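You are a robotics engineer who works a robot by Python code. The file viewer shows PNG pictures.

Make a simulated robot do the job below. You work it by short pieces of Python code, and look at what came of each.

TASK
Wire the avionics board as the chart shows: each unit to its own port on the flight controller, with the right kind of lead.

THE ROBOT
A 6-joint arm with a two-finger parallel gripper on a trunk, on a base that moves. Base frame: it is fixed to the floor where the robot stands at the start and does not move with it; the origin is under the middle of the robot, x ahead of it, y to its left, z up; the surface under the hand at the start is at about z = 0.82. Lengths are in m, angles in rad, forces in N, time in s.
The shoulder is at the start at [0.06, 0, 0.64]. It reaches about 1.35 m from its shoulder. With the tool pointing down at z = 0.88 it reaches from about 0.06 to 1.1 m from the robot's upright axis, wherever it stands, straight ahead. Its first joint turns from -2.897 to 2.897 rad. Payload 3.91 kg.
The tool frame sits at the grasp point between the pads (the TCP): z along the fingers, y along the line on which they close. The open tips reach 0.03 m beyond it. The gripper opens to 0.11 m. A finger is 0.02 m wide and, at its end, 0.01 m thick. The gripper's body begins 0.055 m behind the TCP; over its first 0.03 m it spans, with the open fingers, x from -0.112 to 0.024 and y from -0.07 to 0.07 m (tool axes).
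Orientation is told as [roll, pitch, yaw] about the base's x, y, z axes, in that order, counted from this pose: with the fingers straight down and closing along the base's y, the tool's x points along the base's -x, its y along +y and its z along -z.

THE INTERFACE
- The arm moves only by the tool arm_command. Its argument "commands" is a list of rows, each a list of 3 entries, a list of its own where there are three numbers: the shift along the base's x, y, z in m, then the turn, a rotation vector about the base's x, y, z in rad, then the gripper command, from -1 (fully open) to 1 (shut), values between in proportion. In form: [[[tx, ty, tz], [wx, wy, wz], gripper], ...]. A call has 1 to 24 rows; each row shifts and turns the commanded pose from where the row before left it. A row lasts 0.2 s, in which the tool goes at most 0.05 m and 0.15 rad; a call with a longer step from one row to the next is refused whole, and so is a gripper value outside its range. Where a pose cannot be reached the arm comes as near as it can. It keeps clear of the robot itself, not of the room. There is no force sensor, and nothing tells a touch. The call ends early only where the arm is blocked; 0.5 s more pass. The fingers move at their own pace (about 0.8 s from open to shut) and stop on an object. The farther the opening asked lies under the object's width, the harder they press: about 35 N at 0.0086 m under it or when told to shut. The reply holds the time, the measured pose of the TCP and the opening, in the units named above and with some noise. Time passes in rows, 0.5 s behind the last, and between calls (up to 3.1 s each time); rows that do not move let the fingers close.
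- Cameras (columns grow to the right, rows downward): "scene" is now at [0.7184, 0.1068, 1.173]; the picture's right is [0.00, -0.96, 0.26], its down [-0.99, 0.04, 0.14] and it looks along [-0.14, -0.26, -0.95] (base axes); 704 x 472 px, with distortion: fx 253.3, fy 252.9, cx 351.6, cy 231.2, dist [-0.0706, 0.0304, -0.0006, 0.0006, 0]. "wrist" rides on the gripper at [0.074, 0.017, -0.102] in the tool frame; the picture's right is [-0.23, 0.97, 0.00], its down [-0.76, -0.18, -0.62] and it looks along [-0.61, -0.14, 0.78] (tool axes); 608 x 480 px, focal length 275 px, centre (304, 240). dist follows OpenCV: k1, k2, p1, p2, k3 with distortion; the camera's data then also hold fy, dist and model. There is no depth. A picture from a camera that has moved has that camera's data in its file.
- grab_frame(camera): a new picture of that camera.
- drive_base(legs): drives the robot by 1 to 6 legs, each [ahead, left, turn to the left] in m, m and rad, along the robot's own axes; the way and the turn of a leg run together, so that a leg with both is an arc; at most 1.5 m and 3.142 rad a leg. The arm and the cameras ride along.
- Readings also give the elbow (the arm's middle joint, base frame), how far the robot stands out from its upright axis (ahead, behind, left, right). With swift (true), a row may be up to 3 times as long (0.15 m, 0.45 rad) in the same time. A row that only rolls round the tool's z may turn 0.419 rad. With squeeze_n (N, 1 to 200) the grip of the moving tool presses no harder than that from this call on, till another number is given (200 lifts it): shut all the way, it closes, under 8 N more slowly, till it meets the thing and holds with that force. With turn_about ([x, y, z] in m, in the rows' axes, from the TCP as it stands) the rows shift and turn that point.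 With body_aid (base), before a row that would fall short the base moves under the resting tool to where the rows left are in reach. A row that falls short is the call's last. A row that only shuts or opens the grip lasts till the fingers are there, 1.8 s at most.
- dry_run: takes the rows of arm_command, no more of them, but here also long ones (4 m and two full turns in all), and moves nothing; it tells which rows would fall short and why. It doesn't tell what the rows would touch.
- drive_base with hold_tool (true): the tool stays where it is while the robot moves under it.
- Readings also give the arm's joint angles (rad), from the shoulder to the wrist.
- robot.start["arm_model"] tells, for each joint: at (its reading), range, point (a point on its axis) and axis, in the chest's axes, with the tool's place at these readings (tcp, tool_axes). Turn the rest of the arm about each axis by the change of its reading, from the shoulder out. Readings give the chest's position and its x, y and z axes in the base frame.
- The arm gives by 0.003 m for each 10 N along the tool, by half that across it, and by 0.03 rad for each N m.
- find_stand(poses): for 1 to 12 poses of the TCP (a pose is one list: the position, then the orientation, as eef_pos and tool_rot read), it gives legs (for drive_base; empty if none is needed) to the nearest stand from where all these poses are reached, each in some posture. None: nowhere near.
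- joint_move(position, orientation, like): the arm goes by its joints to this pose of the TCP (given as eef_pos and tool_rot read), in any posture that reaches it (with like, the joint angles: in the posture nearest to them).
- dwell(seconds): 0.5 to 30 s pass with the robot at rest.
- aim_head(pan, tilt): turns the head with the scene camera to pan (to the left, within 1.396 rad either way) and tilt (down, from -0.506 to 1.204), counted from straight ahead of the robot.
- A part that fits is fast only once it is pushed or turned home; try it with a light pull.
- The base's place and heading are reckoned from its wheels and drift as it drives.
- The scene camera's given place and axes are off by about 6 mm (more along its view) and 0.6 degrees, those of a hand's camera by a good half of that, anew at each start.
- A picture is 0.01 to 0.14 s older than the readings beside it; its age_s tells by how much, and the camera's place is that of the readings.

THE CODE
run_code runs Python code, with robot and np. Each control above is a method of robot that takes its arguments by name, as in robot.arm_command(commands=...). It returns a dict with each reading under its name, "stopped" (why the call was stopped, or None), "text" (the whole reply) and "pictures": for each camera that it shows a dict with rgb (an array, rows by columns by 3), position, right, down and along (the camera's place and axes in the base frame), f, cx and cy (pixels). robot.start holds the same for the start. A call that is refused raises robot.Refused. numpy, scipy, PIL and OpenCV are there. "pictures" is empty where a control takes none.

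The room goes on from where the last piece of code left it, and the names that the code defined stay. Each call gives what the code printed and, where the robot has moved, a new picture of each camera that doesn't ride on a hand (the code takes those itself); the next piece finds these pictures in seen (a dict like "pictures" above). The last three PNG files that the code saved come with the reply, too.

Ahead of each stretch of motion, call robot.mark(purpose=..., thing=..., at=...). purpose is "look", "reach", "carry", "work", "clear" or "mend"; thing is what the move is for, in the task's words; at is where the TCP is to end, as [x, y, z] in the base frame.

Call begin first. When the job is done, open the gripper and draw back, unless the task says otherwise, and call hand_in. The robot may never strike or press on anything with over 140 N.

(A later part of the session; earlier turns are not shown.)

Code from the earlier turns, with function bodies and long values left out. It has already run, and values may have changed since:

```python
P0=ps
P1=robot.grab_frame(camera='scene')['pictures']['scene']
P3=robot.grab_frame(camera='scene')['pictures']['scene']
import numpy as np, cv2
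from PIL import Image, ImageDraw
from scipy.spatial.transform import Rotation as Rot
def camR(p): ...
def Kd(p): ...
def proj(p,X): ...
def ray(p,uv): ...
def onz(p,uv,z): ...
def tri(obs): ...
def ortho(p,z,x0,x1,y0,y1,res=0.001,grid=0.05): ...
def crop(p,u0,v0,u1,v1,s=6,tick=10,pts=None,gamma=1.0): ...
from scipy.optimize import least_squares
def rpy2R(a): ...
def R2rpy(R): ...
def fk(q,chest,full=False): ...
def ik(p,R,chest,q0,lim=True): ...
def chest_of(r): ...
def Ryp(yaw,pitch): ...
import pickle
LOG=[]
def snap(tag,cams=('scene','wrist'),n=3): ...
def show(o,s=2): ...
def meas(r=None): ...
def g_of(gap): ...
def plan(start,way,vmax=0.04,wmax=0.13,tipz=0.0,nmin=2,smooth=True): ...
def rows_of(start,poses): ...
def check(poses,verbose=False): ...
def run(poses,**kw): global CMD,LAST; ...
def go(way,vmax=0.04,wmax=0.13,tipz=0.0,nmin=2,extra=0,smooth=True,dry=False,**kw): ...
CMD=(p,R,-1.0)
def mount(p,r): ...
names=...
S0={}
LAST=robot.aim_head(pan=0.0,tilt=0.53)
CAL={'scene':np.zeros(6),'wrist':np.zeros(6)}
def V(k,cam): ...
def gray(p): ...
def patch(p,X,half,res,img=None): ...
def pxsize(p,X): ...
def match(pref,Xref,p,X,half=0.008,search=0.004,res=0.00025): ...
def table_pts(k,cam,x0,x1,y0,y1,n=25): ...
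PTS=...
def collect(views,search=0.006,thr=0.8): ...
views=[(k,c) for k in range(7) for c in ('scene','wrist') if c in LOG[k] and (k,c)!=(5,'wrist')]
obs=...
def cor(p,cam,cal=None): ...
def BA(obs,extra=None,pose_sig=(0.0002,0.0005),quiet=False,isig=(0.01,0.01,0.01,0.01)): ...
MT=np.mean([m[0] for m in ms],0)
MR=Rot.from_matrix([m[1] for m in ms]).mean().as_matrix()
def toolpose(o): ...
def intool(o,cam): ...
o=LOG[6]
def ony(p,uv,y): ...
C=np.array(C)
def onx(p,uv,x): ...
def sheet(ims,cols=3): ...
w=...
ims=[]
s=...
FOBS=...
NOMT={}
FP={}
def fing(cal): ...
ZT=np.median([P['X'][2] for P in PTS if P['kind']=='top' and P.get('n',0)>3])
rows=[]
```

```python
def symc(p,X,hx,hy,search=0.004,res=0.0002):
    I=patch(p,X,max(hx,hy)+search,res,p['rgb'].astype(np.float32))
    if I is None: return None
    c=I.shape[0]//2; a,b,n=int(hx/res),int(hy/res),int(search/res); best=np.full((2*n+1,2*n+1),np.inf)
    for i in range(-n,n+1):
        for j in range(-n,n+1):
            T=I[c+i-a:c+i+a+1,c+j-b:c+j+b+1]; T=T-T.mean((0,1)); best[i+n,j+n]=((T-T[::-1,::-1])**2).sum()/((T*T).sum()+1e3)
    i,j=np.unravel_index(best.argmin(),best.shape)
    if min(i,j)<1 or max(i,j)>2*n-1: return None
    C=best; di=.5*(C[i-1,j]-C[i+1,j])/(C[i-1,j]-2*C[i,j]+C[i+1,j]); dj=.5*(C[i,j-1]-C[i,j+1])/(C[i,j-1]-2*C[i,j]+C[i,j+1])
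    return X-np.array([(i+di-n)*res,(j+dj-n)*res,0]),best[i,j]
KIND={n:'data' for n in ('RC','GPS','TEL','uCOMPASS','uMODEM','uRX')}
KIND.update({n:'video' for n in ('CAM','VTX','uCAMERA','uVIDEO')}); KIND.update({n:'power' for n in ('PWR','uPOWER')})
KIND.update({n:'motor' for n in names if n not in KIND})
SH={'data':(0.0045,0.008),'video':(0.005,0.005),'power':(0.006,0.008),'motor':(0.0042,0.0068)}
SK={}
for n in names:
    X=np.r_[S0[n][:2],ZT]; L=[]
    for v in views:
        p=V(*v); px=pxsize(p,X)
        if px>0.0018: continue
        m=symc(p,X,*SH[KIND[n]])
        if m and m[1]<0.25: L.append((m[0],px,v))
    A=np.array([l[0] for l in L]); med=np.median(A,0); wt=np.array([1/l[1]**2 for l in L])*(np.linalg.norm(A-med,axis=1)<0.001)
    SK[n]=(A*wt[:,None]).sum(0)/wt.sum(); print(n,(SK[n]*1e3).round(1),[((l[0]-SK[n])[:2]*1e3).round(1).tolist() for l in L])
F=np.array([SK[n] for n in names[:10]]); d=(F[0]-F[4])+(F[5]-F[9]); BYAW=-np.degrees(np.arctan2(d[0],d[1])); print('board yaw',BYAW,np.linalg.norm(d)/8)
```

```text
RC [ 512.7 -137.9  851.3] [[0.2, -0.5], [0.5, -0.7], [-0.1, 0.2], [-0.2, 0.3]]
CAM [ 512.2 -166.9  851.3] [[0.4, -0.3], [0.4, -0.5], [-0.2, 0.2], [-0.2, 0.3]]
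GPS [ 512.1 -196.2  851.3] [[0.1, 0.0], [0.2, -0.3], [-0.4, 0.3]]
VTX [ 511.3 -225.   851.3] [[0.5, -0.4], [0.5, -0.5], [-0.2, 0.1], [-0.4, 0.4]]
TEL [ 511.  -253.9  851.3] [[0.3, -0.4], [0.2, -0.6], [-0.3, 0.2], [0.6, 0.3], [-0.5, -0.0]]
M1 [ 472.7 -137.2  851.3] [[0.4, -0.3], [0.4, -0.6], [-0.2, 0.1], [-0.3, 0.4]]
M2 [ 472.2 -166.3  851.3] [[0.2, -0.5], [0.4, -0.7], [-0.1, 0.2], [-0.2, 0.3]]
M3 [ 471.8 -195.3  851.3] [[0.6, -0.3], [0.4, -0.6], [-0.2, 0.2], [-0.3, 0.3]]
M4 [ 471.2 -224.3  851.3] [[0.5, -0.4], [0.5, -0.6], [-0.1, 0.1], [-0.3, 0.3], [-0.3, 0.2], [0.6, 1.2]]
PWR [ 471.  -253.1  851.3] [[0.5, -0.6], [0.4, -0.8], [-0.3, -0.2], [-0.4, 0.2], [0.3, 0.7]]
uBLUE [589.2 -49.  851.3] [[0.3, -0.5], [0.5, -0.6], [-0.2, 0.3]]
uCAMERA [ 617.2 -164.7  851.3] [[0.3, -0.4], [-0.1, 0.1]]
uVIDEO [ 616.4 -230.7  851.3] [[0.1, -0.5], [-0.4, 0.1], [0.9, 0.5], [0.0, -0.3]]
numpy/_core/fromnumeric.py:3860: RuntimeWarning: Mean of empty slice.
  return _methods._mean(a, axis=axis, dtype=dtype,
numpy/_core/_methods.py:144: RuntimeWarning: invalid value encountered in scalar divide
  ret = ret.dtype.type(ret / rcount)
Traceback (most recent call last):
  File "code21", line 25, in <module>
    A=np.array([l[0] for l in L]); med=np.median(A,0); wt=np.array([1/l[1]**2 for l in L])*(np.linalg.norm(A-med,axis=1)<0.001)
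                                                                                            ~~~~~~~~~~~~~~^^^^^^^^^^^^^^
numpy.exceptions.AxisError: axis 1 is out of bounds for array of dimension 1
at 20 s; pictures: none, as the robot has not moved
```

```python
lib6=r'''
# plug frame: origin at the centre of the body's front face, z along the nose, y across the width, x through the thickness
DIM={'data':dict(W=.014,H=.010,L=.018,nw=.0104,nh=.004,nl=.008),'motor':dict(W=.014,H=.010,L=.018,nw=.008,nh=.0035,nl=.008),
     'power':dict(W=.014,H=.010,L=.018,nw=.010,nh=.007,nl=.008),'video':dict(W=.014,H=.010,L=.018,nw=.0045,nh=.0045,nl=.008,round=True)}
def boxes(D): return [(np.array([-D['H']/2,-D['W']/2,-D['L']]),np.array([D['H']/2,D['W']/2,0])),(np.array([-D['nh']/2,-D['nw']/2,0]),np.array([D['nh']/2,D['nw']/2,D['nl']]))]
def hit(o,X,lo,hi,eps=2e-4):
    d=X-o; d=np.where(np.abs(d)<1e-12,1e-12,d); t0=(lo+eps-o)/d; t1=(hi-eps-o)/d
    tn=np.minimum(t0,t1).max(1); tf=np.maximum(t0,t1).min(1)
    return (tn<tf)&(tn<1-1e-6)&(tf>0)
def finger_boxes(gap,m=0.0006):
    out=[]
    for s in (-1,1):
        for (th,z0,z1,w) in ((0.011,-0.06,0.0285,0.0098),(0.017,-0.06,0.010,0.0105)):
            ya,yb=sorted((s*(gap/2+0.0003)-0.0006,s*(gap/2+th)-0.0006)); out.append((np.array([-w+0.0004-m,ya-m,z0]),np.array([w+0.0004+m,yb+m,z1+m])))
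    return out
def edge_samples(p,t,R,D,occ,step=0.001):
    "visible edge points of the plug (t,R) in camera p; occ=[(t,R,lo,hi)]"
    o=R.T@(p['position']-t); P=[];T=[];S=[]; B=boxes(D)
    for bi,(lo,hi) in enumerate(B):
        if bi==1 and D.get('round'):
            r=D['nw']/2; u=np.array([-o[1],o[0],0]); u/=np.linalg.norm(u)
            for s in (-1,1):
                for z in np.arange(0.001,D['nl']-0.002,step): P.append(s*r*u+[0,0,z]);T.append([0,0,1.]);S.append(1)
            continue
        for ax in range(3):
            a,b=[i for i in range(3) if i!=ax]
            for sa in (0,1):
                for sb in (0,1):
                    ca=(lo,hi)[sa][a]; cb=(lo,hi)[sb][b]
                    fa=(o[a]-ca)*(2*sa-1)>0; fb=(o[b]-cb)*(2*sb-1)>0
                    if not(fa or fb): continue
                    if bi==1 and ((fa and fb) or (a==2 and sa==0) or (b==2 and sb==0)): continue
                    n=max(2,int((hi[ax]-lo[ax]-0.002)/step)+1)
                    for c in np.linspace(lo[ax]+0.001,hi[ax]-0.001,n):
                        x=np.zeros(3);x[ax]=c;x[a]=ca;x[b]=cb;P.append(x);T.append(np.eye(3)[ax]);S.append(1 if fa!=fb else 0)
    P=np.array(P);T=np.array(T);S=np.array(S); vis=np.ones(len(P),bool)
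    for lo,hi in B+[(np.array([-.0035,-.0035,-D['L']-0.012]),np.array([.0035,.0035,-D['L']]))]: vis&=~hit(o,P,lo,hi)
    Pw=P@R.T+t
    for tt,RR,lo,hi in occ: vis&=~hit(RR.T@(p['position']-tt),(Pw-tt)@RR,lo,hi,0)
    return P[vis],T[vis],S[vis]
def samp(img,uv): return cv2.remap(img,uv[...,0].astype(np.float32),uv[...,1].astype(np.float32),cv2.INTER_CUBIC,borderMode=cv2.BORDER_REPLICATE)
def fit_plug(cams,t,R,D,occ=(),sig=(.003,.003,.003,.15,.15,.15),rng=(5,4,3,2,1.5,1.2),dims=(),quiet=False):
    "cams: corrected cameras in one frame. sig: prior in the plug's own axes"
    D=dict(D); t0,R0_=t.copy(),R.copy(); x=np.zeros(6+len(dims)); sig=np.r_[sig,[0.001]*len(dims)]; D0=dict(D)
    imgs=[np.sqrt(c['rgb'].astype(np.float32)/255)*255 for c in cams]
    def pose(x): return t0+R0_@x[:3],R0_@Rot.from_rotvec(x[3:6]).as_matrix()
    def dd(x): return {**D0,**{k:D0[k]+x[6+i] for i,k in enumerate(dims)}}
    def scale(P,Da,Db):
        if not dims: return P
        body=P[:,2]<=1e-9; sb=np.array([Db[k]/Da[k] for k in 'HWL']); sn=np.array([Db[k]/Da[k] for k in ('nh','nw','nl')])
        return P*np.where(body[:,None],sb,sn)
    for r in rng:
        t,R=pose(x); D=dd(x); data=[]
        for c,img in zip(cams,imgs):
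            P,T,S=edge_samples(c,t,R,D,occ)
            if len(P)==0: continue
            u=proj(c,P@R.T+t); u2=proj(c,(P+T*1e-4)@R.T+t); tg=u2-u; ln=np.linalg.norm(tg,axis=1); tg/=ln[:,None]; n=np.c_[-tg[:,1],tg[:,0]]
            ok=np.isfinite(u).all(1)
            if not ok.any(): continue
            P,S,u,tg,n,ln=P[ok],S[ok],u[ok],tg[ok],n[ok],ln[ok]
            k=max(1.0,0.0005/(np.linalg.norm(t-c['position'])/c['f'])*0.8)
            s=np.arange(-r*k-1,r*k+1.01,0.25); pr=sum(samp(img,u[:,None]+s[None,:,None]*n[:,None]+e*tg[:,None]) for e in (-.7,0,.7))/3
            g=np.linalg.norm(pr[:,4:]-pr[:,:-4],axis=2); sc=s[2:-2]; gi=(g*np.exp(-0.5*(sc/(r*k*0.9))**2)).argmax(1); ar=np.arange(len(g))
            for _ in range(4):
                gi=gi.clip(1,len(sc)-2); gi=gi+np.where(g[ar,gi+1]>g[ar,gi],1,np.where(g[ar,gi-1]>g[ar,gi],-1,0))
            gi=gi.clip(1,len(sc)-2); a,b,cc=g[ar,gi-1],g[ar,gi],g[ar,gi+1]; pk=(b>=a)&(b>=cc)
            off=sc[gi]+0.25*0.5*(a-cc)/np.minimum(a-2*b+cc,-1e-6)*pk; w=np.clip(b/25,0,1)*pk*(b>5)*np.sqrt(np.clip(ln*10,0,1))*np.where(S,1,0.7)
            data.append((c,P,u+off[:,None]*n,n,w))
        def f(y):
            t,R=pose(y); Dy=dd(y)
            e=np.concatenate([((proj(c,scale(P,D,Dy)@R.T+t)-u)*n).sum(1)*w for c,P,u,n,w in data])/0.5
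            s=max(0.8,r*0.6); return np.r_[np.sign(e)*s*np.sqrt(np.log1p((e/s)**2)),y/sig]
        so=least_squares(f,x,x_scale=sig,max_nfev=15); x=so.x
    t,R=pose(x); sd=np.sqrt(np.diag(np.linalg.inv(so.jac.T@so.jac)))
    if not quiet: print('fit n',[int((d[4]>0.2).sum()) for d in data],'rms px',round(float(np.sqrt(np.mean(so.fun[:-len(x)]**2)))*0.5,2),'move',(x[:3]*1e3).round(1),np.degrees(x[3:6]).round(1),'sd',(sd[:3]*1e3).round(2),np.degrees(sd[3:6]).round(1),{k:round(dd(x)[k]*1e3,2) for k in dims})
    return t,R
def draw_plug(c,t,R,D,occ=(),half=40,s=6,gamma=0.7,extra=None,centre=None):
    u=proj(c,t-R[:,2]*0.004 if centre is None else centre)[0]; u0,v0=int(u[0]-half),int(u[1]-half)
    im=crop(c,u0,v0,u0+2*half,v0+2*half,s,tick=20,gamma=gamma); d=ImageDraw.Draw(im)
    P,T,S=edge_samples(c,t,R,D,occ,0.0008)
    if len(P):
        for a,b in (proj(c,P@R.T+t)-[u0-.5,v0-.5])*s:
            if np.isfinite(a): d.ellipse([a-1,b-1,a+1,b+1],fill=(255,0,255))
    if extra is not None:
        for a,b in (proj(c,extra)-[u0-.5,v0-.5])*s:
            if np.isfinite(a): d.ellipse([a-1,b-1,a+1,b+1],fill=(0,255,0))
    return im
def occ_of(o,world=True):
    t,R=toolpose(o) if world else (np.zeros(3),np.eye(3))
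    return [(t,R,lo,hi) for lo,hi in finger_boxes(o['r']['finger_gap'])]
def flatR(az):
    "a plug lying flat, nose toward azimuth az (deg); its x axis points up"
    z=np.array([np.cos(np.radians(az)),np.sin(np.radians(az)),0]); x=np.array([0,0,1.]); return np.c_[x,np.cross(z,x),z]
def azel(R): return np.degrees([np.arctan2(R[1,2],R[0,2]),np.arcsin(R[2,2]),np.arctan2(R[2,1],R[2,0])]).round(1)
'''
open('lib6.py','w').write(lib6); exec(lib6)
o=LOG[6]; cams=[V(6,'wrist'),V(6,'scene')]; occ=occ_of(o)
t,R=fit_plug(cams,np.array([0.3272,-0.5157,0.8267]),flatR(180),DIM['data'],occ,dims=('W','H','L','nw','nh','nl')); print(t,azel(R))
t,R=fit_plug(cams,t,R,DIM['data'],occ); print(t,azel(R))
sheet([draw_plug(c,t,R,DIM['data'],occ) for c in cams],2).save('a.png')
```

```text
fit n [125, 87] rms px 0.18 move [0.4 0.6 0.2] [-0.8  0.2 -0.4] sd [0.11 0.06 0.12] [0.2 0.4 0.5] {'W': np.float64(14.01), 'H': np.float64(8.66), 'L': np.float64(18.27), 'nw': np.float64(10.69), 'nh': np.float64(2.06), 'nl': np.float64(7.39)}
[ 0.32700948 -0.51506632  0.8270742 ] [179.2   0.2   0.4]
fit n [133, 93] rms px 0.24 move [-1.  -0.1 -0.2] [ 0.1 -0.9  0.2] sd [0.09 0.06 0.1 ] [0.2 0.3 0.5] {}
[ 0.32717248 -0.51511844  0.82605125] [179.3  -0.7   0.2]
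at 20 s; pictures: a.png
```

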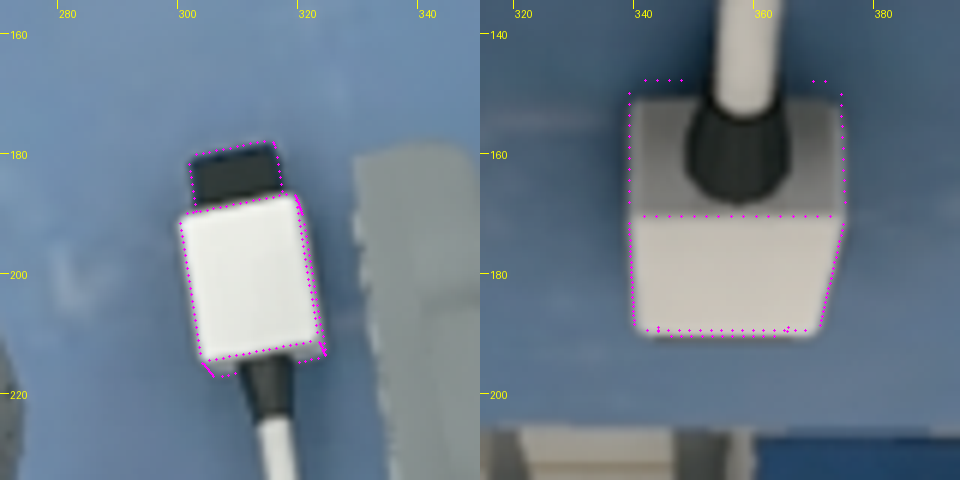

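```python
for k in DIM: DIM[k].update(H=0.009)
DIM['data'].update(nw=0.0107,nh=0.0037,nl=0.0075)
S0['uRED'][:2]+=[0.0027,-0.0025]
for n in names[13:]:
    X=np.r_[S0[n][:2],ZT]; L=[]
    for v in views:
        p=V(*v); px=pxsize(p,X)
        if px>0.002: continue
        m=symc(p,X,*SH[KIND[n]],search=0.003)
        if m and m[1]<0.35: L.append((m[0],px,v))
    A=np.array([l[0] for l in L]); med=np.median(A,0); wt=np.array([1/l[1]**2 for l in L])*(np.linalg.norm(A-med,axis=1)<0.001)
    SK[n]=(A*wt[:,None]).sum(0)/wt.sum(); print(n,(SK[n]*1e3).round(1),[((l[0]-SK[n])[:2]*1e3).round(1).tolist() for l in L])
F=np.array([SK[n] for n in names[:10]]); d=(F[0]-F[4])+(F[5]-F[9]); BYAW=-np.degrees(np.arctan2(d[0],d[1])); print('board yaw',BYAW,np.linalg.norm(d)/8)
t,R=fit_plug(cams,t,R,DIM['data'],occ); print(t,azel(R))
PL=(t,R)
YC=-0.0006; XC=0.0004
def grasp_pose(t,R,a,D,s=0.001,h=0.002,zs=None,dyaw=0):
    "tool pose whose nominal lower finger corner is s ahead of the plug's rear face and h above the surface"
    az=np.degrees(np.arctan2(R[1,2],R[0,2])); d=np.array([np.cos(np.radians(az)),np.sin(np.radians(az)),0])
    Rt=Ryp(az+180+dyaw,a); c=t-R[:,2]*D['L']+d*s
    c[2]=(t[2]-D['H']/2 if zs is None else zs)+h
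    return c-Rt@np.array([-0.0097+XC,YC,0.029]),Rt
pg,Rg=grasp_pose(t,R,38,DIM['data'],s=0.001,h=0.0018,zs=0.8224); print(pg,np.degrees(R2rpy(Rg)))
print('CMD',CMD[0],'true',toolpose(LOG[6])[0])
robot.mark(purpose='reach',thing='data lead',at=[float(v) for v in pg])
go([(pg+[0,0,0.012],Rg,g_of(0.025)),(pg,Rg,g_of(0.025))],vmax=0.015,tipz=0.025)
o=snap('graspW1',n=6); print(toolpose(o)[0]-pg,np.degrees(R2rpy(toolpose(o)[1])),LAST['stands out'])
cams=[V(-1,'wrist'),V(-1,'scene')]; occ=occ_of(o)
t,R=fit_plug(cams,*PL,DIM['data'],occ); print(t,azel(R))
sheet([draw_plug(cams[0],t,R,DIM['data'],occ,50,6),draw_plug(cams[1],t,R,DIM['data'],occ,75,4)],2).save('a.png')
```

```text
uRED [ 584.2 -345.2  851.3] [[0.1, -0.0], [-0.1, 0.0]]
uCOMPASS [ 488.9 -373.4  851.3] [[0.5, -0.7], [-0.2, -0.4], [-0.4, 0.6], [0.8, -0.1], [-0.8, -0.2], [0.3, 0.3]]
uORANGE [ 394.7 -342.   851.3] [[0.3, -0.6], [-0.5, -0.2], [-0.5, 0.5], [0.4, -0.1], [-0.2, 0.3]]
uPOWER [ 366.5 -199.   851.3] [[0.6, -0.4], [0.4, -0.6], [-0.2, 0.1], [-0.4, 0.3], [0.4, 0.3]]
uMODEM [ 367.2 -150.3  851.3] [[0.7, -0.4], [0.1, -0.0], [-0.3, 0.1]]
uGREEN [399.  -45.8 851.3] [[0.7, -0.6], [0.4, -0.6], [-0.2, 0.3], [-0.3, 0.3]]
uRX [495.  -18.  851.3] [[-0.0, 0.1], [0.0, -0.1]]
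board yaw -0.8278504262709396 0.02899715894022799
fit n [124, 89] rms px 0.24 move [ 0.9  0.1 -0. ] [-0.2  1.  -0.2] sd [0.09 0.06 0.09] [0.2 0.4 0.5] {}
[ 0.32719586 -0.51505167  0.82696325] [179.1   0.3   0.3]
[ 0.35472729 -0.51488719  0.85277796] [ 0.         38.         -0.90645137]
CMD [ 0.36769336 -0.51690964  0.89267767] true [ 0.36715753 -0.51720882  0.89334437]
rows 5 margin [2.35 1.62 0.69 2.51 0.14 2.54] maxstep [0.01 0.01 0.03 0.02 0.06 0.01] end [ 0.51  0.16  0.    1.88 -0.29  1.7  -0.43]
t 21.8 err mm [-0.9 -0.8  1.7] deg [ 0.18 -0.07 -0.09] gap 0.0247 q [0.515, 0.15, 0.0, 1.88, -0.291, 1.705, -0.44]
[-0.00099075 -0.00255887  0.00029966] [ 0.22167313 37.84060032 -1.02592292] [0.694, 0.305, 0.305, 0.379]
fit n [92, 59] rms px 0.32 move [ 0.5 -1.8  0.3] [6.3 1.8 0.9] sd [0.08 0.09 0.08] [0.4 0.3 0.6] {}
[ 0.32685571 -0.51686322  0.8274055 ] [-174.6    2.2   -0.4]
at 22 s; pictures: scene, a.png
```

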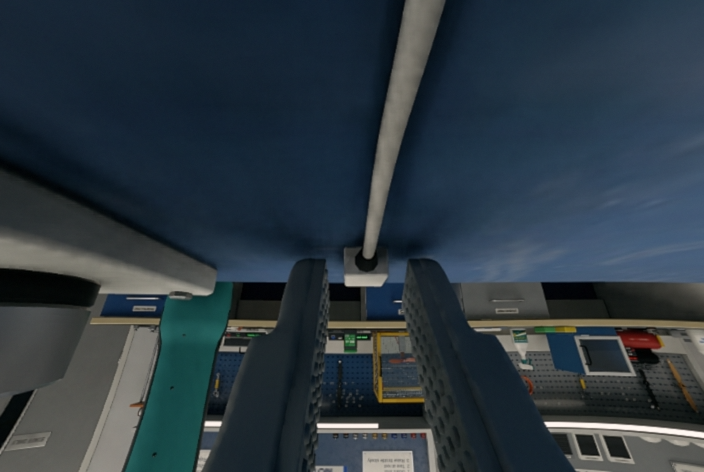

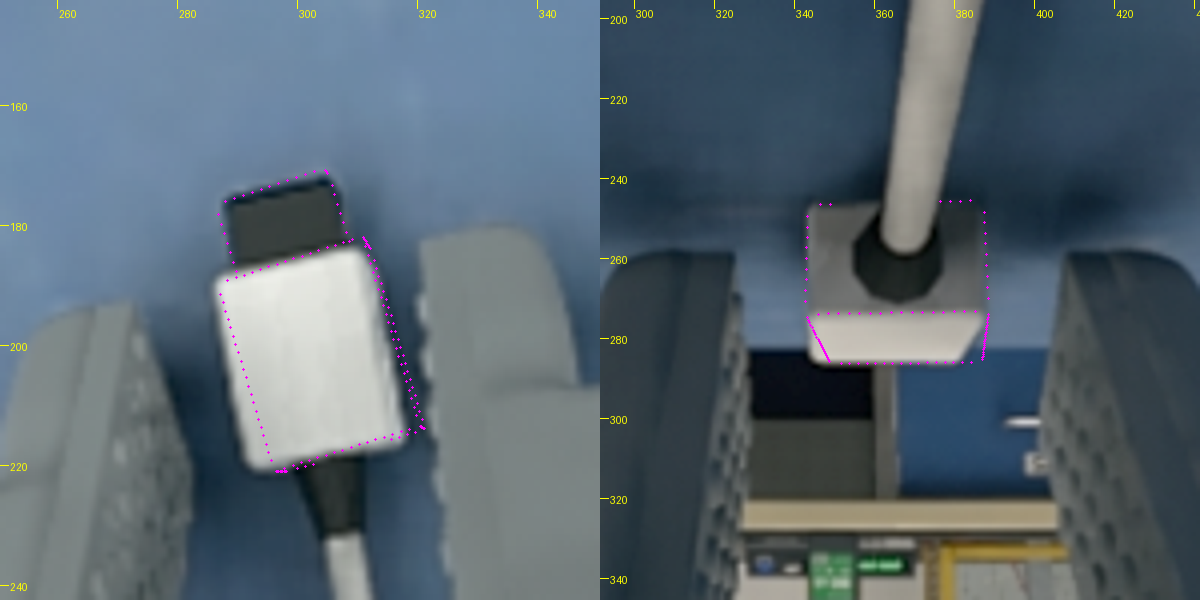

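```python
for k in (5,6,7):
    s=intool(LOG[k],'scene'); print(k,(s['position']*1e3).round(2),s['along'].round(4),s['right'].round(4),LOG[k]['r']['head pan, tilt'])
for k,o in enumerate(LOG):
    if 'wrist' in o:
        t,R=toolpose(o); p,Rm=meas(o['r']); qf,Rf=fk(np.array(o['r']['joint angles']),chest_of(o['r']))
        print(k,'wristcam-eef',((t-p)*1e3).round(1),(Rot.from_matrix(R@Rm.T).as_rotvec()*1e3).round(1),' fk-eef',((qf-p)*1e3).round(1),(Rot.from_matrix(Rf@Rm.T).as_rotvec()*1e3).round(1))
for k in (6,7):
    for c in ('scene','wrist'):
        t,Rm=mount(LOG[k][c],LOG[k]['r']); print(k,c,(t*1e3).round(1),(Rot.from_matrix(Rm).as_rotvec()*1e3).round(1))
for i in range(3):
    for c in ('scene','wrist'):
        p=robot.grab_frame(camera=c)['pictures'][c]; print(c,p['position'],p['along'])
print(LAST['pictures'].keys(), [(k,v['position']) for k,v in LAST['pictures'].items()], seen['scene']['position'])
```

```text
5 [-56.6   20.97 -39.5 ] [0.4993 0.1378 0.8554] [-0.004  -0.9869  0.1613] [0.169, 0.532]
6 [-56.53   5.49 -37.13] [ 0.4993 -0.0086  0.8664] [-0.0042 -1.     -0.0076] [0.0, 0.532]
7 [-56.06   7.5  -37.81] [ 0.4991 -0.008   0.8665] [-0.0064 -1.     -0.0055] [0.0, 0.532]
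0 wristcam-eef [-0.8  0.   0.3] [ 0.1  0.5 -1.8]  fk-eef [-4.5 -1.5  1. ] [ 2.1 -1.6 -1. ]
1 wristcam-eef [-0.6  1.   0.2] [ 0.6  0.3 -1.3]  fk-eef [-3.7 -0.5  2. ] [-1.2 -3.9 -0.3]
2 wristcam-eef [ 0.4 -0.7 -0.8] [-2.4 -1.7  1.2]  fk-eef [-3.7 -1.6  1.8] [ 0.2 -1.1 -0.3]
5 wristcam-eef [ 0.6  0.3 -0.6] [1.9 0.5 0.7]  fk-eef [-3.1 -0.6  1.7] [ 0.5 -1.6  1.9]
6 wristcam-eef [ 0.6  0.3 -0.7] [ 1.8  0.9 -1.3]  fk-eef [-3.1 -0.6  1.7] [ 0.5 -0.6 -0. ]
7 wristcam-eef [-0.1 -1.7 -1.4] [-0.1 -1.6 -2.8]  fk-eef [-3.4 -0.6  1.1] [ 1.9 -4.5 -2.1]
6 scene [-58.7  -0.4 -33.9] [ -419.8   417.7 -1529.9]
6 wrist [  72.6   17.4 -102.4] [-479.  -599.1 1723.4]
7 scene [-58.1  -0.6 -33.6] [ -418.9   414.3 -1530.4]
7 wrist [  72.8   15.6 -101.2] [-480.2 -602.2 1725.3]
scene [ 0.4203 -0.5174  0.8453] [-0.9295  0.0202 -0.3683]
wrist [ 0.3588 -0.5006  0.9791] [-0.0038 -0.1377 -0.9905]
scene [ 0.4203 -0.5174  0.8453] [-0.9295  0.0202 -0.3683]
wrist [ 0.3588 -0.5006  0.9791] [-0.0038 -0.1377 -0.9905]
scene [ 0.4203 -0.5174  0.8453] [-0.9295  0.0202 -0.3683]
wrist [ 0.3588 -0.5006  0.9791] [-0.0038 -0.1377 -0.9905]
dict_keys([]) [] [ 0.4203 -0.5174  0.8453]
at 22 s; pictures: none, as the robot has not moved
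```

```python
lib7=r'''
def BA2(obs,extra=None,sigs={'scene':(0.0002,0.0005),'wrist':(0.0008,0.002)},isig=(0.01,0.01,0.01,0.01),quiet=False):
    cnt={}
    for j,*_ in obs: cnt[j]=cnt.get(j,0)+1
    obs=[o for o in obs if cnt[o[0]]>=2]; J=sorted({o[0] for o in obs}); ji={j:i for i,j in enumerate(J)}
    views=sorted({o[1] for o in obs}); ki={v:i for i,v in enumerate(views)}
    byv={v:(np.array([ji[o[0]] for o in obs if o[1]==v]),np.array([o[2] for o in obs if o[1]==v])) for v in views}
    tab=np.array([PTS[j]['kind']=='table' for j in J]); top=np.array([PTS[j]['kind']=='top' for j in J])
    x0=np.r_[CAL['scene'],CAL['wrist'],np.zeros(6*len(views)),np.concatenate([PTS[j]['X'] for j in J])]
    n0=20+6*len(views); SG=np.array([np.repeat(sigs[v[1]],3) for v in views])
    def f(x,det=False):
        cal={'scene':x[:10],'wrist':x[10:20]}; dp=x[20:n0].reshape(-1,6); X=x[n0:].reshape(-1,3); out=[];D={}
        for v in views:
            p=cor(LOG[v[0]][v[1]],v[1],cal); ix,uv=byv[v]; d=dp[ki[v]]
            Xv=X[ix]-d[:3]-np.cross(d[3:],X[ix]-p['position'])
            e=np.nan_to_num(proj(p,Xv)-uv,nan=50); D[v]=e
            e=e/0.2; n=np.linalg.norm(e,axis=1,keepdims=True)+1e-9
            out.append((e*np.sqrt(2*(np.sqrt(1+n*n)-1))/n).ravel())
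        if det: return D
        out+=[x[:3]/0.006,x[3:6]/0.01,x[6:10]/isig,x[10:13]/0.004,x[13:16]/0.007,x[16:20]/isig,(dp/SG).ravel()]
        if tab.any(): out.append((X[tab,2]-np.mean(X[tab,2]))/0.0005)
        if extra: out.append(extra(cal))
        return np.concatenate(out)
    s=least_squares(f,x0,x_scale='jac',max_nfev=20)
    x=s.x; CAL['scene']=x[:10].copy(); CAL['wrist']=x[10:20].copy()
    for j in J: PTS[j]['X']=x[n0:].reshape(-1,3)[ji[j]].copy(); PTS[j]['n']=cnt[j]
    sd=np.sqrt(np.diag(np.linalg.pinv(s.jac.T@s.jac))); print('cost',round(s.cost,1),len(obs))
    for c,a in (('scene',0),('wrist',10)): print(c,(CAL[c][:3]*1e3).round(2),np.degrees(CAL[c][3:6]).round(3),(CAL[c][6:]*[100,250,250,1]).round(3),'sd',(sd[a:a+3]*1e3).round(2),np.degrees(sd[a+3:a+6]).round(3),(sd[a+6:a+10]*[100,250,250,1]).round(3))
    DP={v:x[20:n0].reshape(-1,6)[ki[v]] for v in views}
    if not quiet:
        for v,e in f(x,True).items(): print(v,len(e),'med',np.median(np.linalg.norm(e,axis=1)).round(2),'dp',(DP[v]*1e3).round(2))
    X=x[n0:].reshape(-1,3); print('table z',np.median(X[tab,2]).round(4),'top z',np.median(X[top,2]).round(4),X[top,2].std().round(4))
    return DP
'''
open('lib7.py','w').write(lib7); exec(lib7)
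np.set_printoptions(suppress=True,linewidth=200)
CAL1={k:v.copy() for k,v in CAL.items()}
views=[(k,c) for k in range(8) for c in ('scene','wrist') if c in LOG[k] and (k,c)!=(5,'wrist')]
obs=collect(views,0.003)
DP=BA2(obs,sigs={'scene':(0.0008,0.002),'wrist':(0.0008,0.002)})
DP=BA2(obs,sigs={'scene':(0.00005,0.0002),'wrist':(0.0008,0.002)})
```

```text
cost 133.3 360
scene [-4.16  1.2  -0.69] [ 0.633  0.484 -0.098] [ 0.014 -0.495 -0.173 -0.001] sd [0.94 0.73 0.58] [0.084 0.07  0.071] [0.118 0.303 0.342 0.001]
wrist [-0.12 -1.75 -2.83] [-0.154  0.108 -0.137] [ 0.513 -0.368  0.338 -0.   ] sd [1.03 0.74 1.01] [0.113 0.08  0.079] [0.286 0.38  0.526 0.001]
(0, 'scene') 42 med 0.07 dp [-0.17  0.21  0.36  0.41  0.39  0.16]
(0, 'wrist') 27 med 0.04 dp [ 0.06 -0.33 -0.21  0.51 -0.49  0.19]
(1, 'scene') 51 med 0.06 dp [-0.16  0.22 -0.04  0.57 -0.29  0.23]
(1, 'wrist') 29 med 0.05 dp [ 0.59  0.01 -0.26 -2.64 -0.83 -0.54]
(2, 'scene') 39 med 0.06 dp [ 0.02  0.21 -0.35 -0.75 -0.23  0.21]
(2, 'wrist') 40 med 0.06 dp [-0.31  0.09 -0.14 -1.68  0.13 -0.41]
(3, 'scene') 33 med 0.04 dp [-0.    0.05  0.17  0.83  0.    0.81]
(4, 'scene') 27 med 0.08 dp [0.05 0.16 0.04 0.1  0.16 0.63]
(5, 'scene') 6 med 0.26 dp [ 0.43 -0.25 -0.15 -1.29  0.12 -2.21]
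(6, 'scene') 11 med 0.18 dp [ 0.14 -0.13 -0.05  0.03 -0.72  0.6 ]
(6, 'wrist') 26 med 0.12 dp [ 0.25 -1.05  0.6   2.01  0.54 -1.8 ]
(7, 'scene') 5 med 0.33 dp [-0.8  -0.49 -0.2  -0.56 -0.05  2.17]
(7, 'wrist') 24 med 0.09 dp [-0.09  1.3   0.26  1.5   0.41  0.38]
table z 0.8203 top z 0.8506 0.0002
cost 152.9 360
scene [-4.57  1.31 -0.6 ] [ 0.633  0.49  -0.07 ] [-0.065 -0.456 -0.29  -0.   ] sd [0.19 0.19 0.15] [0.036 0.021 0.015] [0.063 0.157 0.199 0.   ]
wrist [ 0.22 -1.93 -3.09] [-0.153  0.052 -0.104] [ 0.59  -0.536  0.372 -0.   ] sd [0.49 0.48 0.83] [0.093 0.066 0.056] [0.259 0.339 0.46  0.001]
(0, 'scene') 42 med 0.06 dp [-0.02 -0.02  0.02 -0.15  0.11 -0.01]
(0, 'wrist') 27 med 0.04 dp [ 0.24 -0.43 -0.43  0.02 -0.77  0.22]
(1, 'scene') 51 med 0.06 dp [ 0.03  0.02 -0.02  0.15 -0.16  0.  ]
(1, 'wrist') 29 med 0.05 dp [ 0.76 -0.01 -0.43 -3.21 -1.2  -0.49]
(2, 'scene') 39 med 0.06 dp [ 0.   -0.01 -0.02 -0.05 -0.04 -0.02]
(2, 'wrist') 40 med 0.05 dp [-0.35  0.14  0.11 -1.69  0.28 -0.49]
(3, 'scene') 33 med 0.03 dp [-0.02 -0.01  0.   -0.01  0.05  0.1 ]
(4, 'scene') 27 med 0.08 dp [-0.01  0.04  0.    0.11  0.01 -0.06]
(5, 'scene') 6 med 0.35 dp [-0.    0.02 -0.01 -0.   -0.01 -0.09]
(6, 'scene') 11 med 0.18 dp [ 0.03 -0.03 -0.02  0.02 -0.08  0.12]
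(6, 'wrist') 26 med 0.14 dp [ 0.24 -1.01  0.78  2.48  0.82 -2.3 ]
(7, 'scene') 5 med 0.33 dp [-0.02 -0.02  0.03 -0.05  0.06  0.03]
(7, 'wrist') 24 med 0.09 dp [-0.18  1.36  0.36  1.73  0.63  0.13]
table z 0.8205 top z 0.8507 0.0002
at 22 s; pictures: none, as the robot has not moved
```

```python
def orth(M):
    U,_,Vt=np.linalg.svd(M); return U@Vt
RC0=np.array([[0,-1,0],[1,0,0],[0,0,1.]]).T   # columns: right, down, along in the tool frame
def headT(x,pan,tilt):
    Rh=Rot.from_euler('XY',[-pan,tilt]).as_matrix()
    return x[:3]+Rh@x[3:6],Rh@RC0@Rot.from_rotvec(x[6:9]).as_matrix()
HD=[(o['scene'],o['r']) for o in LOG]+[(P0,robot.start)]
def fh(x):
    out=[]
    for p,r in HD:
        t,Rm=mount(p,r); a,b=headT(x,*r['head pan, tilt']); out+=[(a-t)/0.0005,Rot.from_matrix(b.T@orth(Rm)).as_rotvec()/0.002]
    for p,pt in ((P1,(.351,-.152)),(P3,(-.75,.15))):
        t,Rm=mount(p,{'eef_pos':[0.6224,0.1325,1.1378],'tool_rot':[-0.002,0.002,-0.001]}); a,b=headT(x,*pt); out+=[(a-t)/0.0005,Rot.from_matrix(b.T@orth(Rm)).as_rotvec()/0.002]
    return np.concatenate(out)
s=least_squares(fh,np.r_[-.0854,0,-.13,-.025,0,.096,0,0,0]); HX=s.x; print((HX*1e3).round(2)); print(s.fun.reshape(-1,6).round(1))
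def toolpose(o):
    a,b=headT(HX,*o['r']['head pan, tilt']); p=o['scene']; R=orth(camR(p).T)@b.T
    return np.asarray(p['position'])-R@a,R
def fixwrist(o):
    if 'wrist' in o:
        t,R=toolpose(o); w=o['wrist']; w.setdefault('raw',(w['position'],w['right'],w['down'],w['along']))
        w['position']=t+R@MT; w['right'],w['down'],w['along']=(R@MR).T
for o in LOG: fixwrist(o)
NOMT={}
for k,c,*_ in FOBS:
    t,R=toolpose(LOG[k]); q=dict(LOG[k][c]); q['position']=R.T@(np.asarray(q['position'])-t)
    for a in ('right','down','along'): q[a]=R.T@q[a]
    NOMT[k,c]=q
for it in range(2):
    obs=collect(views,0.003)
    DP=BA2(obs,extra=fing,sigs={'scene':(0.00005,0.0002),'wrist':(0.0001,0.0005)},quiet=it==0)
print(fing(CAL).round(1),(FP['th']*1e3).round(2))
for k in (6,7):
    o=LOG[k]; cams=[V(k,'wrist'),V(k,'scene')]; occ=occ_of(o)
    t,R=fit_plug(cams,PL[0]-[0,0,0.0015],PL[1],DIM['data'],occ); print(t,azel(R))
sheet([draw_plug(cams[0],t,R,DIM['data'],occ,50,6),draw_plug(cams[1],t,R,DIM['data'],occ,75,4)],2).save('a.png')
```

```text
[ -84.23    0.35 -129.49  -25.84   -0.63   95.58   -0.79    0.39   -0.36]
[[-0.7  0.3 -0.8 -0.7 -0.2  0.4]
 [-0.3 -1.4  0.6 -0.3  0.8  0.8]
 [-0.   1.3 -0.4 -0.3  1.1  0. ]
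 [-1.3 -1.  -0.4 -0.2  1.  -0.3]
 [-1.4 -0.6  0.4  0.2  0.2  0.2]
 [ 1.4 -0.1  0.1 -0.7 -0.2 -0.3]
 [ 1.3  0.2 -0.3 -0.8 -0.8  0. ]
 [ 0.2  0.6 -0.8  0.6 -1.6 -0.2]
 [ 0.2  0.2  0.6  1.   0.7 -0.2]
 [ 0.3 -0.1  0.8  0.1 -0.3 -0.3]
 [ 0.3  0.5  0.   1.  -0.5 -0.2]]
cost 193.6 359
scene [-4.89  1.52 -0.8 ] [ 0.632  0.502 -0.069] [-0.03  -0.62  -0.242  0.   ] sd [0.17 0.17 0.14] [0.034 0.019 0.015] [0.062 0.141 0.184 0.   ]
wrist [ 0.28 -2.71 -1.66] [-0.188  0.    -0.142] [ 0.228 -0.61  -0.213 -0.   ] sd [0.21 0.21 0.34] [0.048 0.031 0.023] [0.12  0.226 0.272 0.001]
table z 0.8206 top z 0.8507 0.0001
cost 190.0 359
scene [-4.88  1.53 -0.8 ] [ 0.635  0.506 -0.07 ] [-0.032 -0.596 -0.256  0.   ] sd [0.17 0.17 0.14] [0.033 0.019 0.015] [0.062 0.14  0.183 0.   ]
wrist [ 0.28 -2.71 -1.67] [-0.194 -0.003 -0.145] [ 0.222 -0.627 -0.177 -0.   ] sd [0.21 0.21 0.34] [0.048 0.031 0.023] [0.12  0.226 0.271 0.001]
(0, 'scene') 42 med 0.06 dp [-0.02 -0.01  0.02 -0.12  0.13 -0.02]
(0, 'wrist') 27 med 0.05 dp [-0.03 -0.01  0.02 -0.07  0.23 -0.12]
(1, 'scene') 50 med 0.06 dp [ 0.03  0.    0.   -0.   -0.19  0.03]
(1, 'wrist') 29 med 0.05 dp [ 0.08  0.04 -0.01  0.13 -0.33  0.01]
(2, 'scene') 39 med 0.06 dp [ 0.   -0.01 -0.01 -0.03 -0.04 -0.03]
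(2, 'wrist') 40 med 0.07 dp [ 0.07  0.01 -0.01 -0.08 -0.41  0.21]
(3, 'scene') 33 med 0.04 dp [-0.03  0.   -0.01  0.02  0.07  0.13]
(4, 'scene') 27 med 0.1 dp [-0.02  0.04 -0.02  0.14 -0.03 -0.11]
(5, 'scene') 6 med 0.33 dp [-0.02  0.03 -0.02  0.02 -0.02 -0.12]
(6, 'scene') 11 med 0.16 dp [ 0.02 -0.02 -0.02  0.03 -0.06  0.09]
(6, 'wrist') 26 med 0.11 dp [ 0.01  0.01  0.12 -0.06  0.07 -0.38]
(7, 'scene') 5 med 0.26 dp [-0.   -0.04  0.02 -0.05  0.04  0.11]
(7, 'wrist') 24 med 0.08 dp [-0.01  0.02 -0.    0.18  0.12  0.09]
table z 0.8207 top z 0.8507 0.0001
[-0.6 -0.2  0.4 -0.7 -1.6  1.  -1.5 -2.5  0.2 -0.6  0.9  0.1 -0.2  0.5  0.  -2.2  0.2 -0.1  0.1  1.1  0.5 -0.4  0.6  1.8  0.1  0.6  0.3  0.  -1.3  0.7 -2.7  0.1 -0.3 -1.2  1.6 -0.7 -0.2  1.2  0.7
  0.6 -0.4 -2.7] [ 9.59  0.93 29.2  -0.14 -1.07]
fit n [125, 88] rms px 0.26 move [ 0.4 -0.8  0.8] [-0.3  0.1 -0.3] sd [0.09 0.06 0.09] [0.3 0.4 0.5] {}
[ 0.32642493 -0.51581623  0.82586546] [178.8   0.5   0.7]
fit n [113, 78] rms px 0.24 move [ 0.7 -0.7  0.8] [-0.4  1.9 -1.9] sd [0.08 0.05 0.06] [0.3 0.3 0.5] {}
[ 0.32635581 -0.51578292  0.82620203] [178.7   2.3   2.3]
at 22 s; pictures: a.png
```

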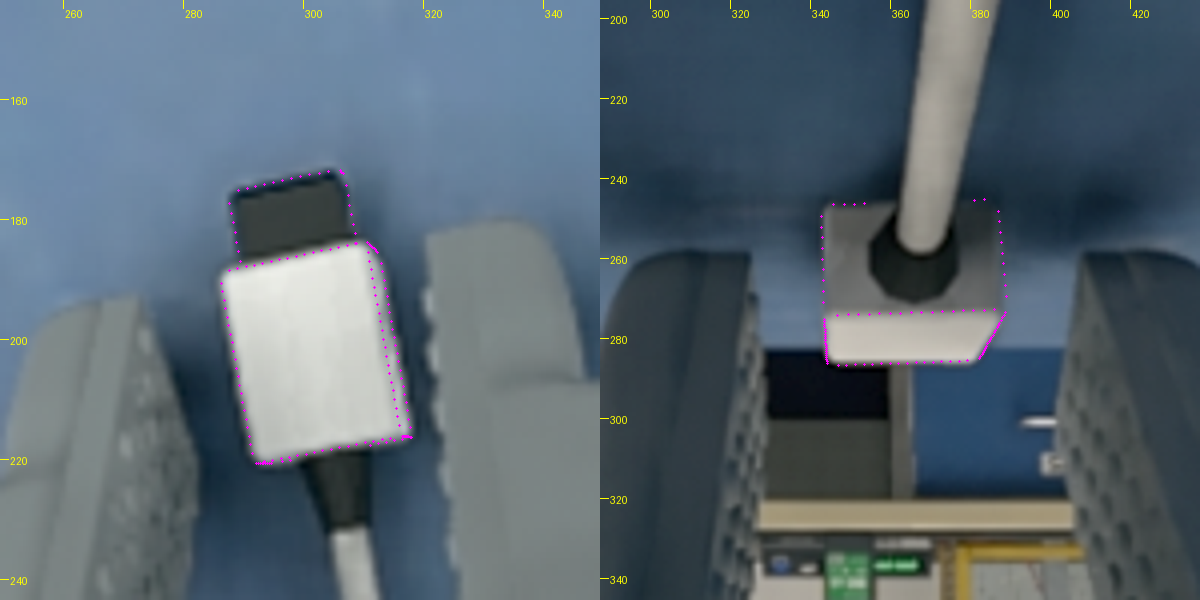

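```python
YC=-0.0010; XC=-0.0001
def snap(tag,cams=('scene','wrist'),n=6):
    out={'tag':tag}
    for c in cams:
        fr=[robot.grab_frame(camera=c)['pictures'][c] for _ in range(n)]
        p=dict(fr[-1]); p['rgb']=np.mean([f['rgb'].astype(np.float32) for f in fr],0).round().astype(np.uint8)
        out[c]=p
    out['r']={k:v for k,v in LAST.items() if k!='pictures'}; out['cmd']=CMD
    fixwrist(out); LOG.append(out); pickle.dump(out,open('log%03d.pkl'%(len(LOG)-1),'wb'))
    return out
def corners(o,t,R,D):
    tt,Rt=toolpose(o); c=np.array([[XC-0.0097,YC,0.0293],[XC+0.0097,YC,0.0293]])@Rt.T+tt; l=(c-t)@R
    up=np.sign(-(R[:,0]@Rt[:,2])); print('c1: s %.1f depth %.1f side %.1f | c2 behind front %.1f | z of c1 %.1f'%((l[0,2]+D['L'])*1e3,(D['H']/2-up*l[0,0])*1e3,l[0,1]*1e3,-l[1,2]*1e3,c[0,2]*1e3))
corners(LOG[7],t,R,DIM['data']); print(toolpose(LOG[7])[0]-CMD[0])
# redo sockets with the final calibration
def sockets(views,which):
    for n in which:
        X=np.r_[SK[n][:2],ZT]; L=[]
        for v in views:
            p=V(*v); px=pxsize(p,X)
            if px>0.002: continue
            m=symc(p,X,*SH[KIND[n]],search=0.002)
            if m and m[1]<0.35: L.append((m[0],px,v))
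        A=np.array([l[0] for l in L]); med=np.median(A,0); wt=np.array([1/l[1]**2 for l in L])*(np.linalg.norm(A-med,axis=1)<0.0008)
        SK[n]=(A*wt[:,None]).sum(0)/wt.sum(); print(n,(SK[n]*1e3).round(1),len(L),(A[wt>0,:2].std(0)*1e3).round(2))
ZT=0.8508
sockets(views,names)
F=np.array([SK[n] for n in names[:10]]); d=(F[0]-F[4])+(F[5]-F[9]); BYAW=-np.degrees(np.arctan2(d[0],d[1])); print('board yaw',BYAW,np.linalg.norm(d)/8)
```

```text
c1: s 0.9 depth 5.1 side -0.3 | c2 behind front 1.3 | z of c1 824.9
[-0.00108759 -0.00091979  0.00127141]
RC [ 513.2 -138.5  850.8] 4 [0.13 0.07]
CAM [ 512.7 -167.5  850.8] 4 [0.1  0.09]
GPS [ 512.3 -196.3  850.8] 5 [0.12 0.21]
VTX [ 511.8 -225.5  850.8] 5 [0.15 0.1 ]
TEL [ 511.3 -254.4  850.8] 6 [0.14 0.16]
M1 [ 473.1 -137.8  850.8] 4 [0.16 0.04]
M2 [ 472.7 -166.8  850.8] 4 [0.11 0.07]
M3 [ 472.2 -195.8  850.8] 5 [0.19 0.14]
M4 [ 471.7 -224.7  850.8] 6 [0.16 0.3 ]
PWR [ 471.3 -253.7  850.8] 6 [0.21 0.18]
uBLUE [589.6 -49.7 850.8] 3 [0.13 0.03]
uCAMERA [ 617.7 -165.2  850.8] 4 [0.11 0.07]
uVIDEO [ 616.7 -231.1  850.8] 5 [0.13 0.17]
uRED [ 584.8 -345.6  850.8] 3 [0.09 0.11]
uCOMPASS [ 489.2 -374.   850.8] 6 [0.13 0.15]
uORANGE [ 394.7 -342.5  850.8] 5 [0.17 0.19]
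uPOWER [ 367.  -199.6  850.8] 5 [0.18 0.2 ]
uMODEM [ 367.8 -151.1  850.8] 3 [0.1  0.13]
uGREEN [399.6 -46.6 850.8] 4 [0.18 0.08]
uRX [495.2 -18.2 850.8] 3 [0.11 0.05]
board yaw -0.9358991341732439 0.028981821283599836
at 22 s; pictures: none, as the robot has not moved
```

```python
def shut(dp=(0,0,0),**kw):
    p=CMD[0]+np.array(dp,float); ps=[(p,CMD[1],CMD[2])] if np.linalg.norm(dp)>0 else []
    return run(ps+[(p,CMD[1],1.0)],**kw)
def inhand(o,t,R,D,show=True,**kw):
    "t,R: guess in the tool frame"
    cams=[intool(o,'wrist'),intool(o,'scene')]; occ=occ_of(o,False)
    t,R=fit_plug(cams,t,R,D,occ,**kw)
    print('in hand',(t*1e3).round(2),'angle %.1f'%np.degrees(np.arctan2(R[0,2],R[2,2])),'side tilt %.1f'%np.degrees(np.arcsin(R[1,2])),'twist %.1f'%np.degrees(np.arcsin(R[1,0])))
    if show: sheet([draw_plug(cams[0],t,R,D,occ,50,6),draw_plug(cams[1],t,R,D,occ,75,4)],2).save('a.png')
    return t,R
def totool(o,t,R):
    tt,Rt=toolpose(o); return Rt.T@(t-tt),Rt.T@R
PL=(t,flatR(178.8))
robot.mark(purpose='reach',thing='data lead',at=[float(v) for v in CMD[0]+[0,0,-0.0025]])
shut((0.0003,0,-0.0025))
o=snap('shutW1'); HP=inhand(o,*totool(o,*PL),DIM['data'])
tt,Rt=toolpose(o); print(azel(Rt@HP[1]),tt+Rt@HP[0]); corners(o,tt+Rt@HP[0],Rt@HP[1],DIM['data'])
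```

```text
t 22.5 err mm [-0.6 -1.1  1.6] deg [-0.14 -0.01 -0.25] gap 0.013 q [0.511, 0.152, 0.0, 1.88, -0.295, 1.703, -0.433]
fit n [49, 32] rms px 0.24 move [ 0.3 -0.5 -0.1] [-0.2  2.6 -1.4] sd [0.06 0.08 0.07] [0.4 0.3 0.7] {}
in hand [ 6.13 -1.12 38.04] angle 54.6 side tilt 0.2 twist -1.6
[178.6   2.6   1.4] [ 0.32640893 -0.51623824  0.82654479]
c1: s -0.0 depth 6.6 side 0.1 | c2 behind front 2.2 | z of c1 823.6
at 23 s; pictures: scene, a.png
```

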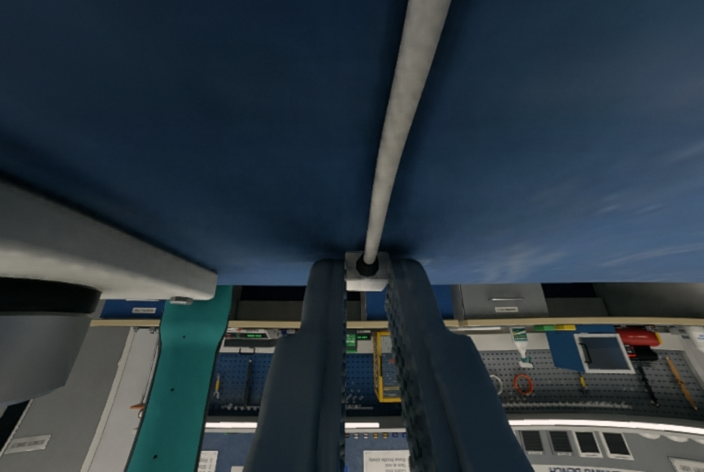

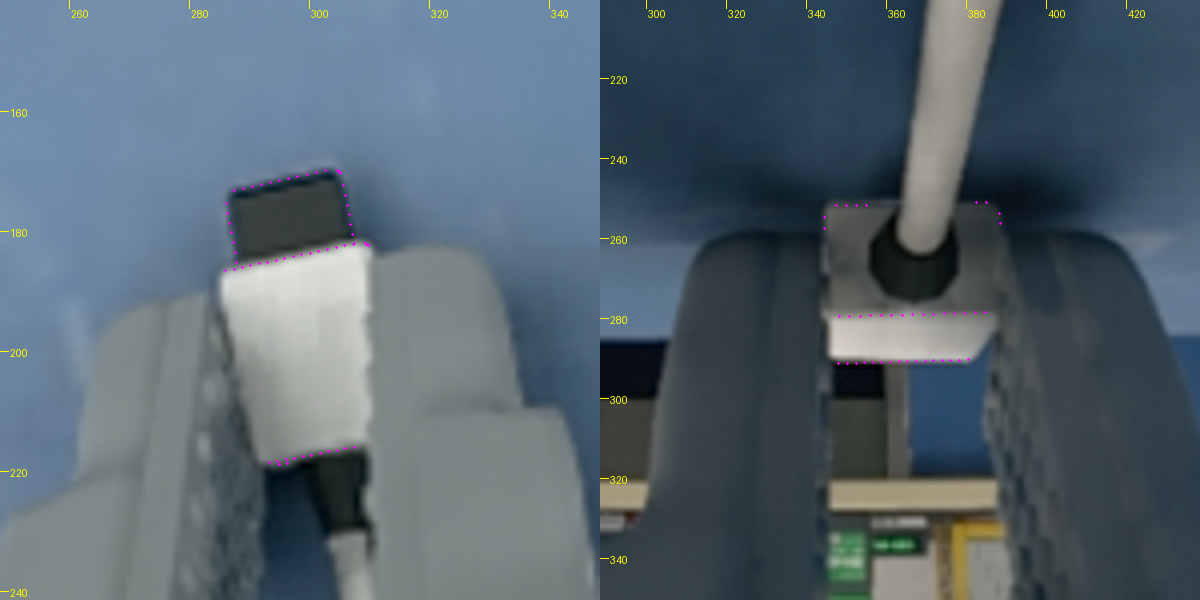

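```python
t0,R0h=totool(o,*PL)
H2=inhand(o,t0,R0h,DIM['data'],show=False,sig=(.002,.002,.002,.008,.008,.02))
for H in (HP,H2): print('tip',((H[0]+H[1][:,2]*0.0075)*1e3).round(2))
HP=H2
def ins_pose(HP,sock,D,dz,yaw=None):
    "tool pose with the nose tip dz above the socket's mouth and the plug upright"
    t,R=HP; b=np.degrees(np.arctan2(R[0,2],R[2,2])); Rt=Ryp(BYAW if yaw is None else yaw,-b)
    return np.asarray(sock)+[0,0,dz]-Rt@(t+R[:,2]*D['nl']),Rt
ph,Rh=ins_pose(HP,SK['uCOMPASS'],DIM['data'],0.008); print(ph,np.degrees(R2rpy(Rh)))
def tipw(p,R,g=1.0): return (np.array(p,float)-R[:,2]*0.03,R,g)
robot.mark(purpose='carry',thing='data lead to COMPASS',at=[float(v) for v in ph])
go([tipw([0.345,-0.512,0.875],Ryp(-1,30)),tipw([0.42,-0.45,0.925],Ryp(-1,-12)),(ph+[0,0,0.025],Rh,1.0),(ph,Rh,1.0)],tipz=0.03)
o=snap('hoverCOMPASS'); show(o); print(LAST['stands out'],(toolpose(o)[0]-CMD[0])*1e3,np.degrees(R2rpy(toolpose(o)[1])))
```

```text
fit n [48, 30] rms px 0.29 move [ 0.2 -0.5 -0.1] [ 0.   1.1 -0.1] sd [0.06 0.08 0.07] [0.3 0.3 0.7] {}
in hand [ 6.04 -1.13 38.1 ] angle 53.2 side tilt -0.0 twist -0.3
tip [12.24 -1.1  42.38]
tip [12.04 -1.13 42.6 ]
[ 0.46237979 -0.37242982  0.89396693] [  0.         -53.18628047  -0.93589913]
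rows 15 margin [2.34 1.23 0.29 1.85 0.3  1.78] maxstep [0.03 0.04 0.06 0.26 0.15 0.26] end [ 0.41 -0.22  0.    2.27  1.01  0.36 -1.22]
t 26.6 err mm [-1.9 -0.3  1.2] deg [ 0.2  -0.1   0.07] gap 0.0127 q [0.419, -0.232, 0.0, 2.278, 1.016, 0.375, -1.225]
[0.637, 0.305, 0.305, 0.305] [-3.12450647 -0.37499793  0.69910749] [  0.43213244 -53.24922607  -1.20450736]
at 27 s; pictures: scene, s.png, w.png
```

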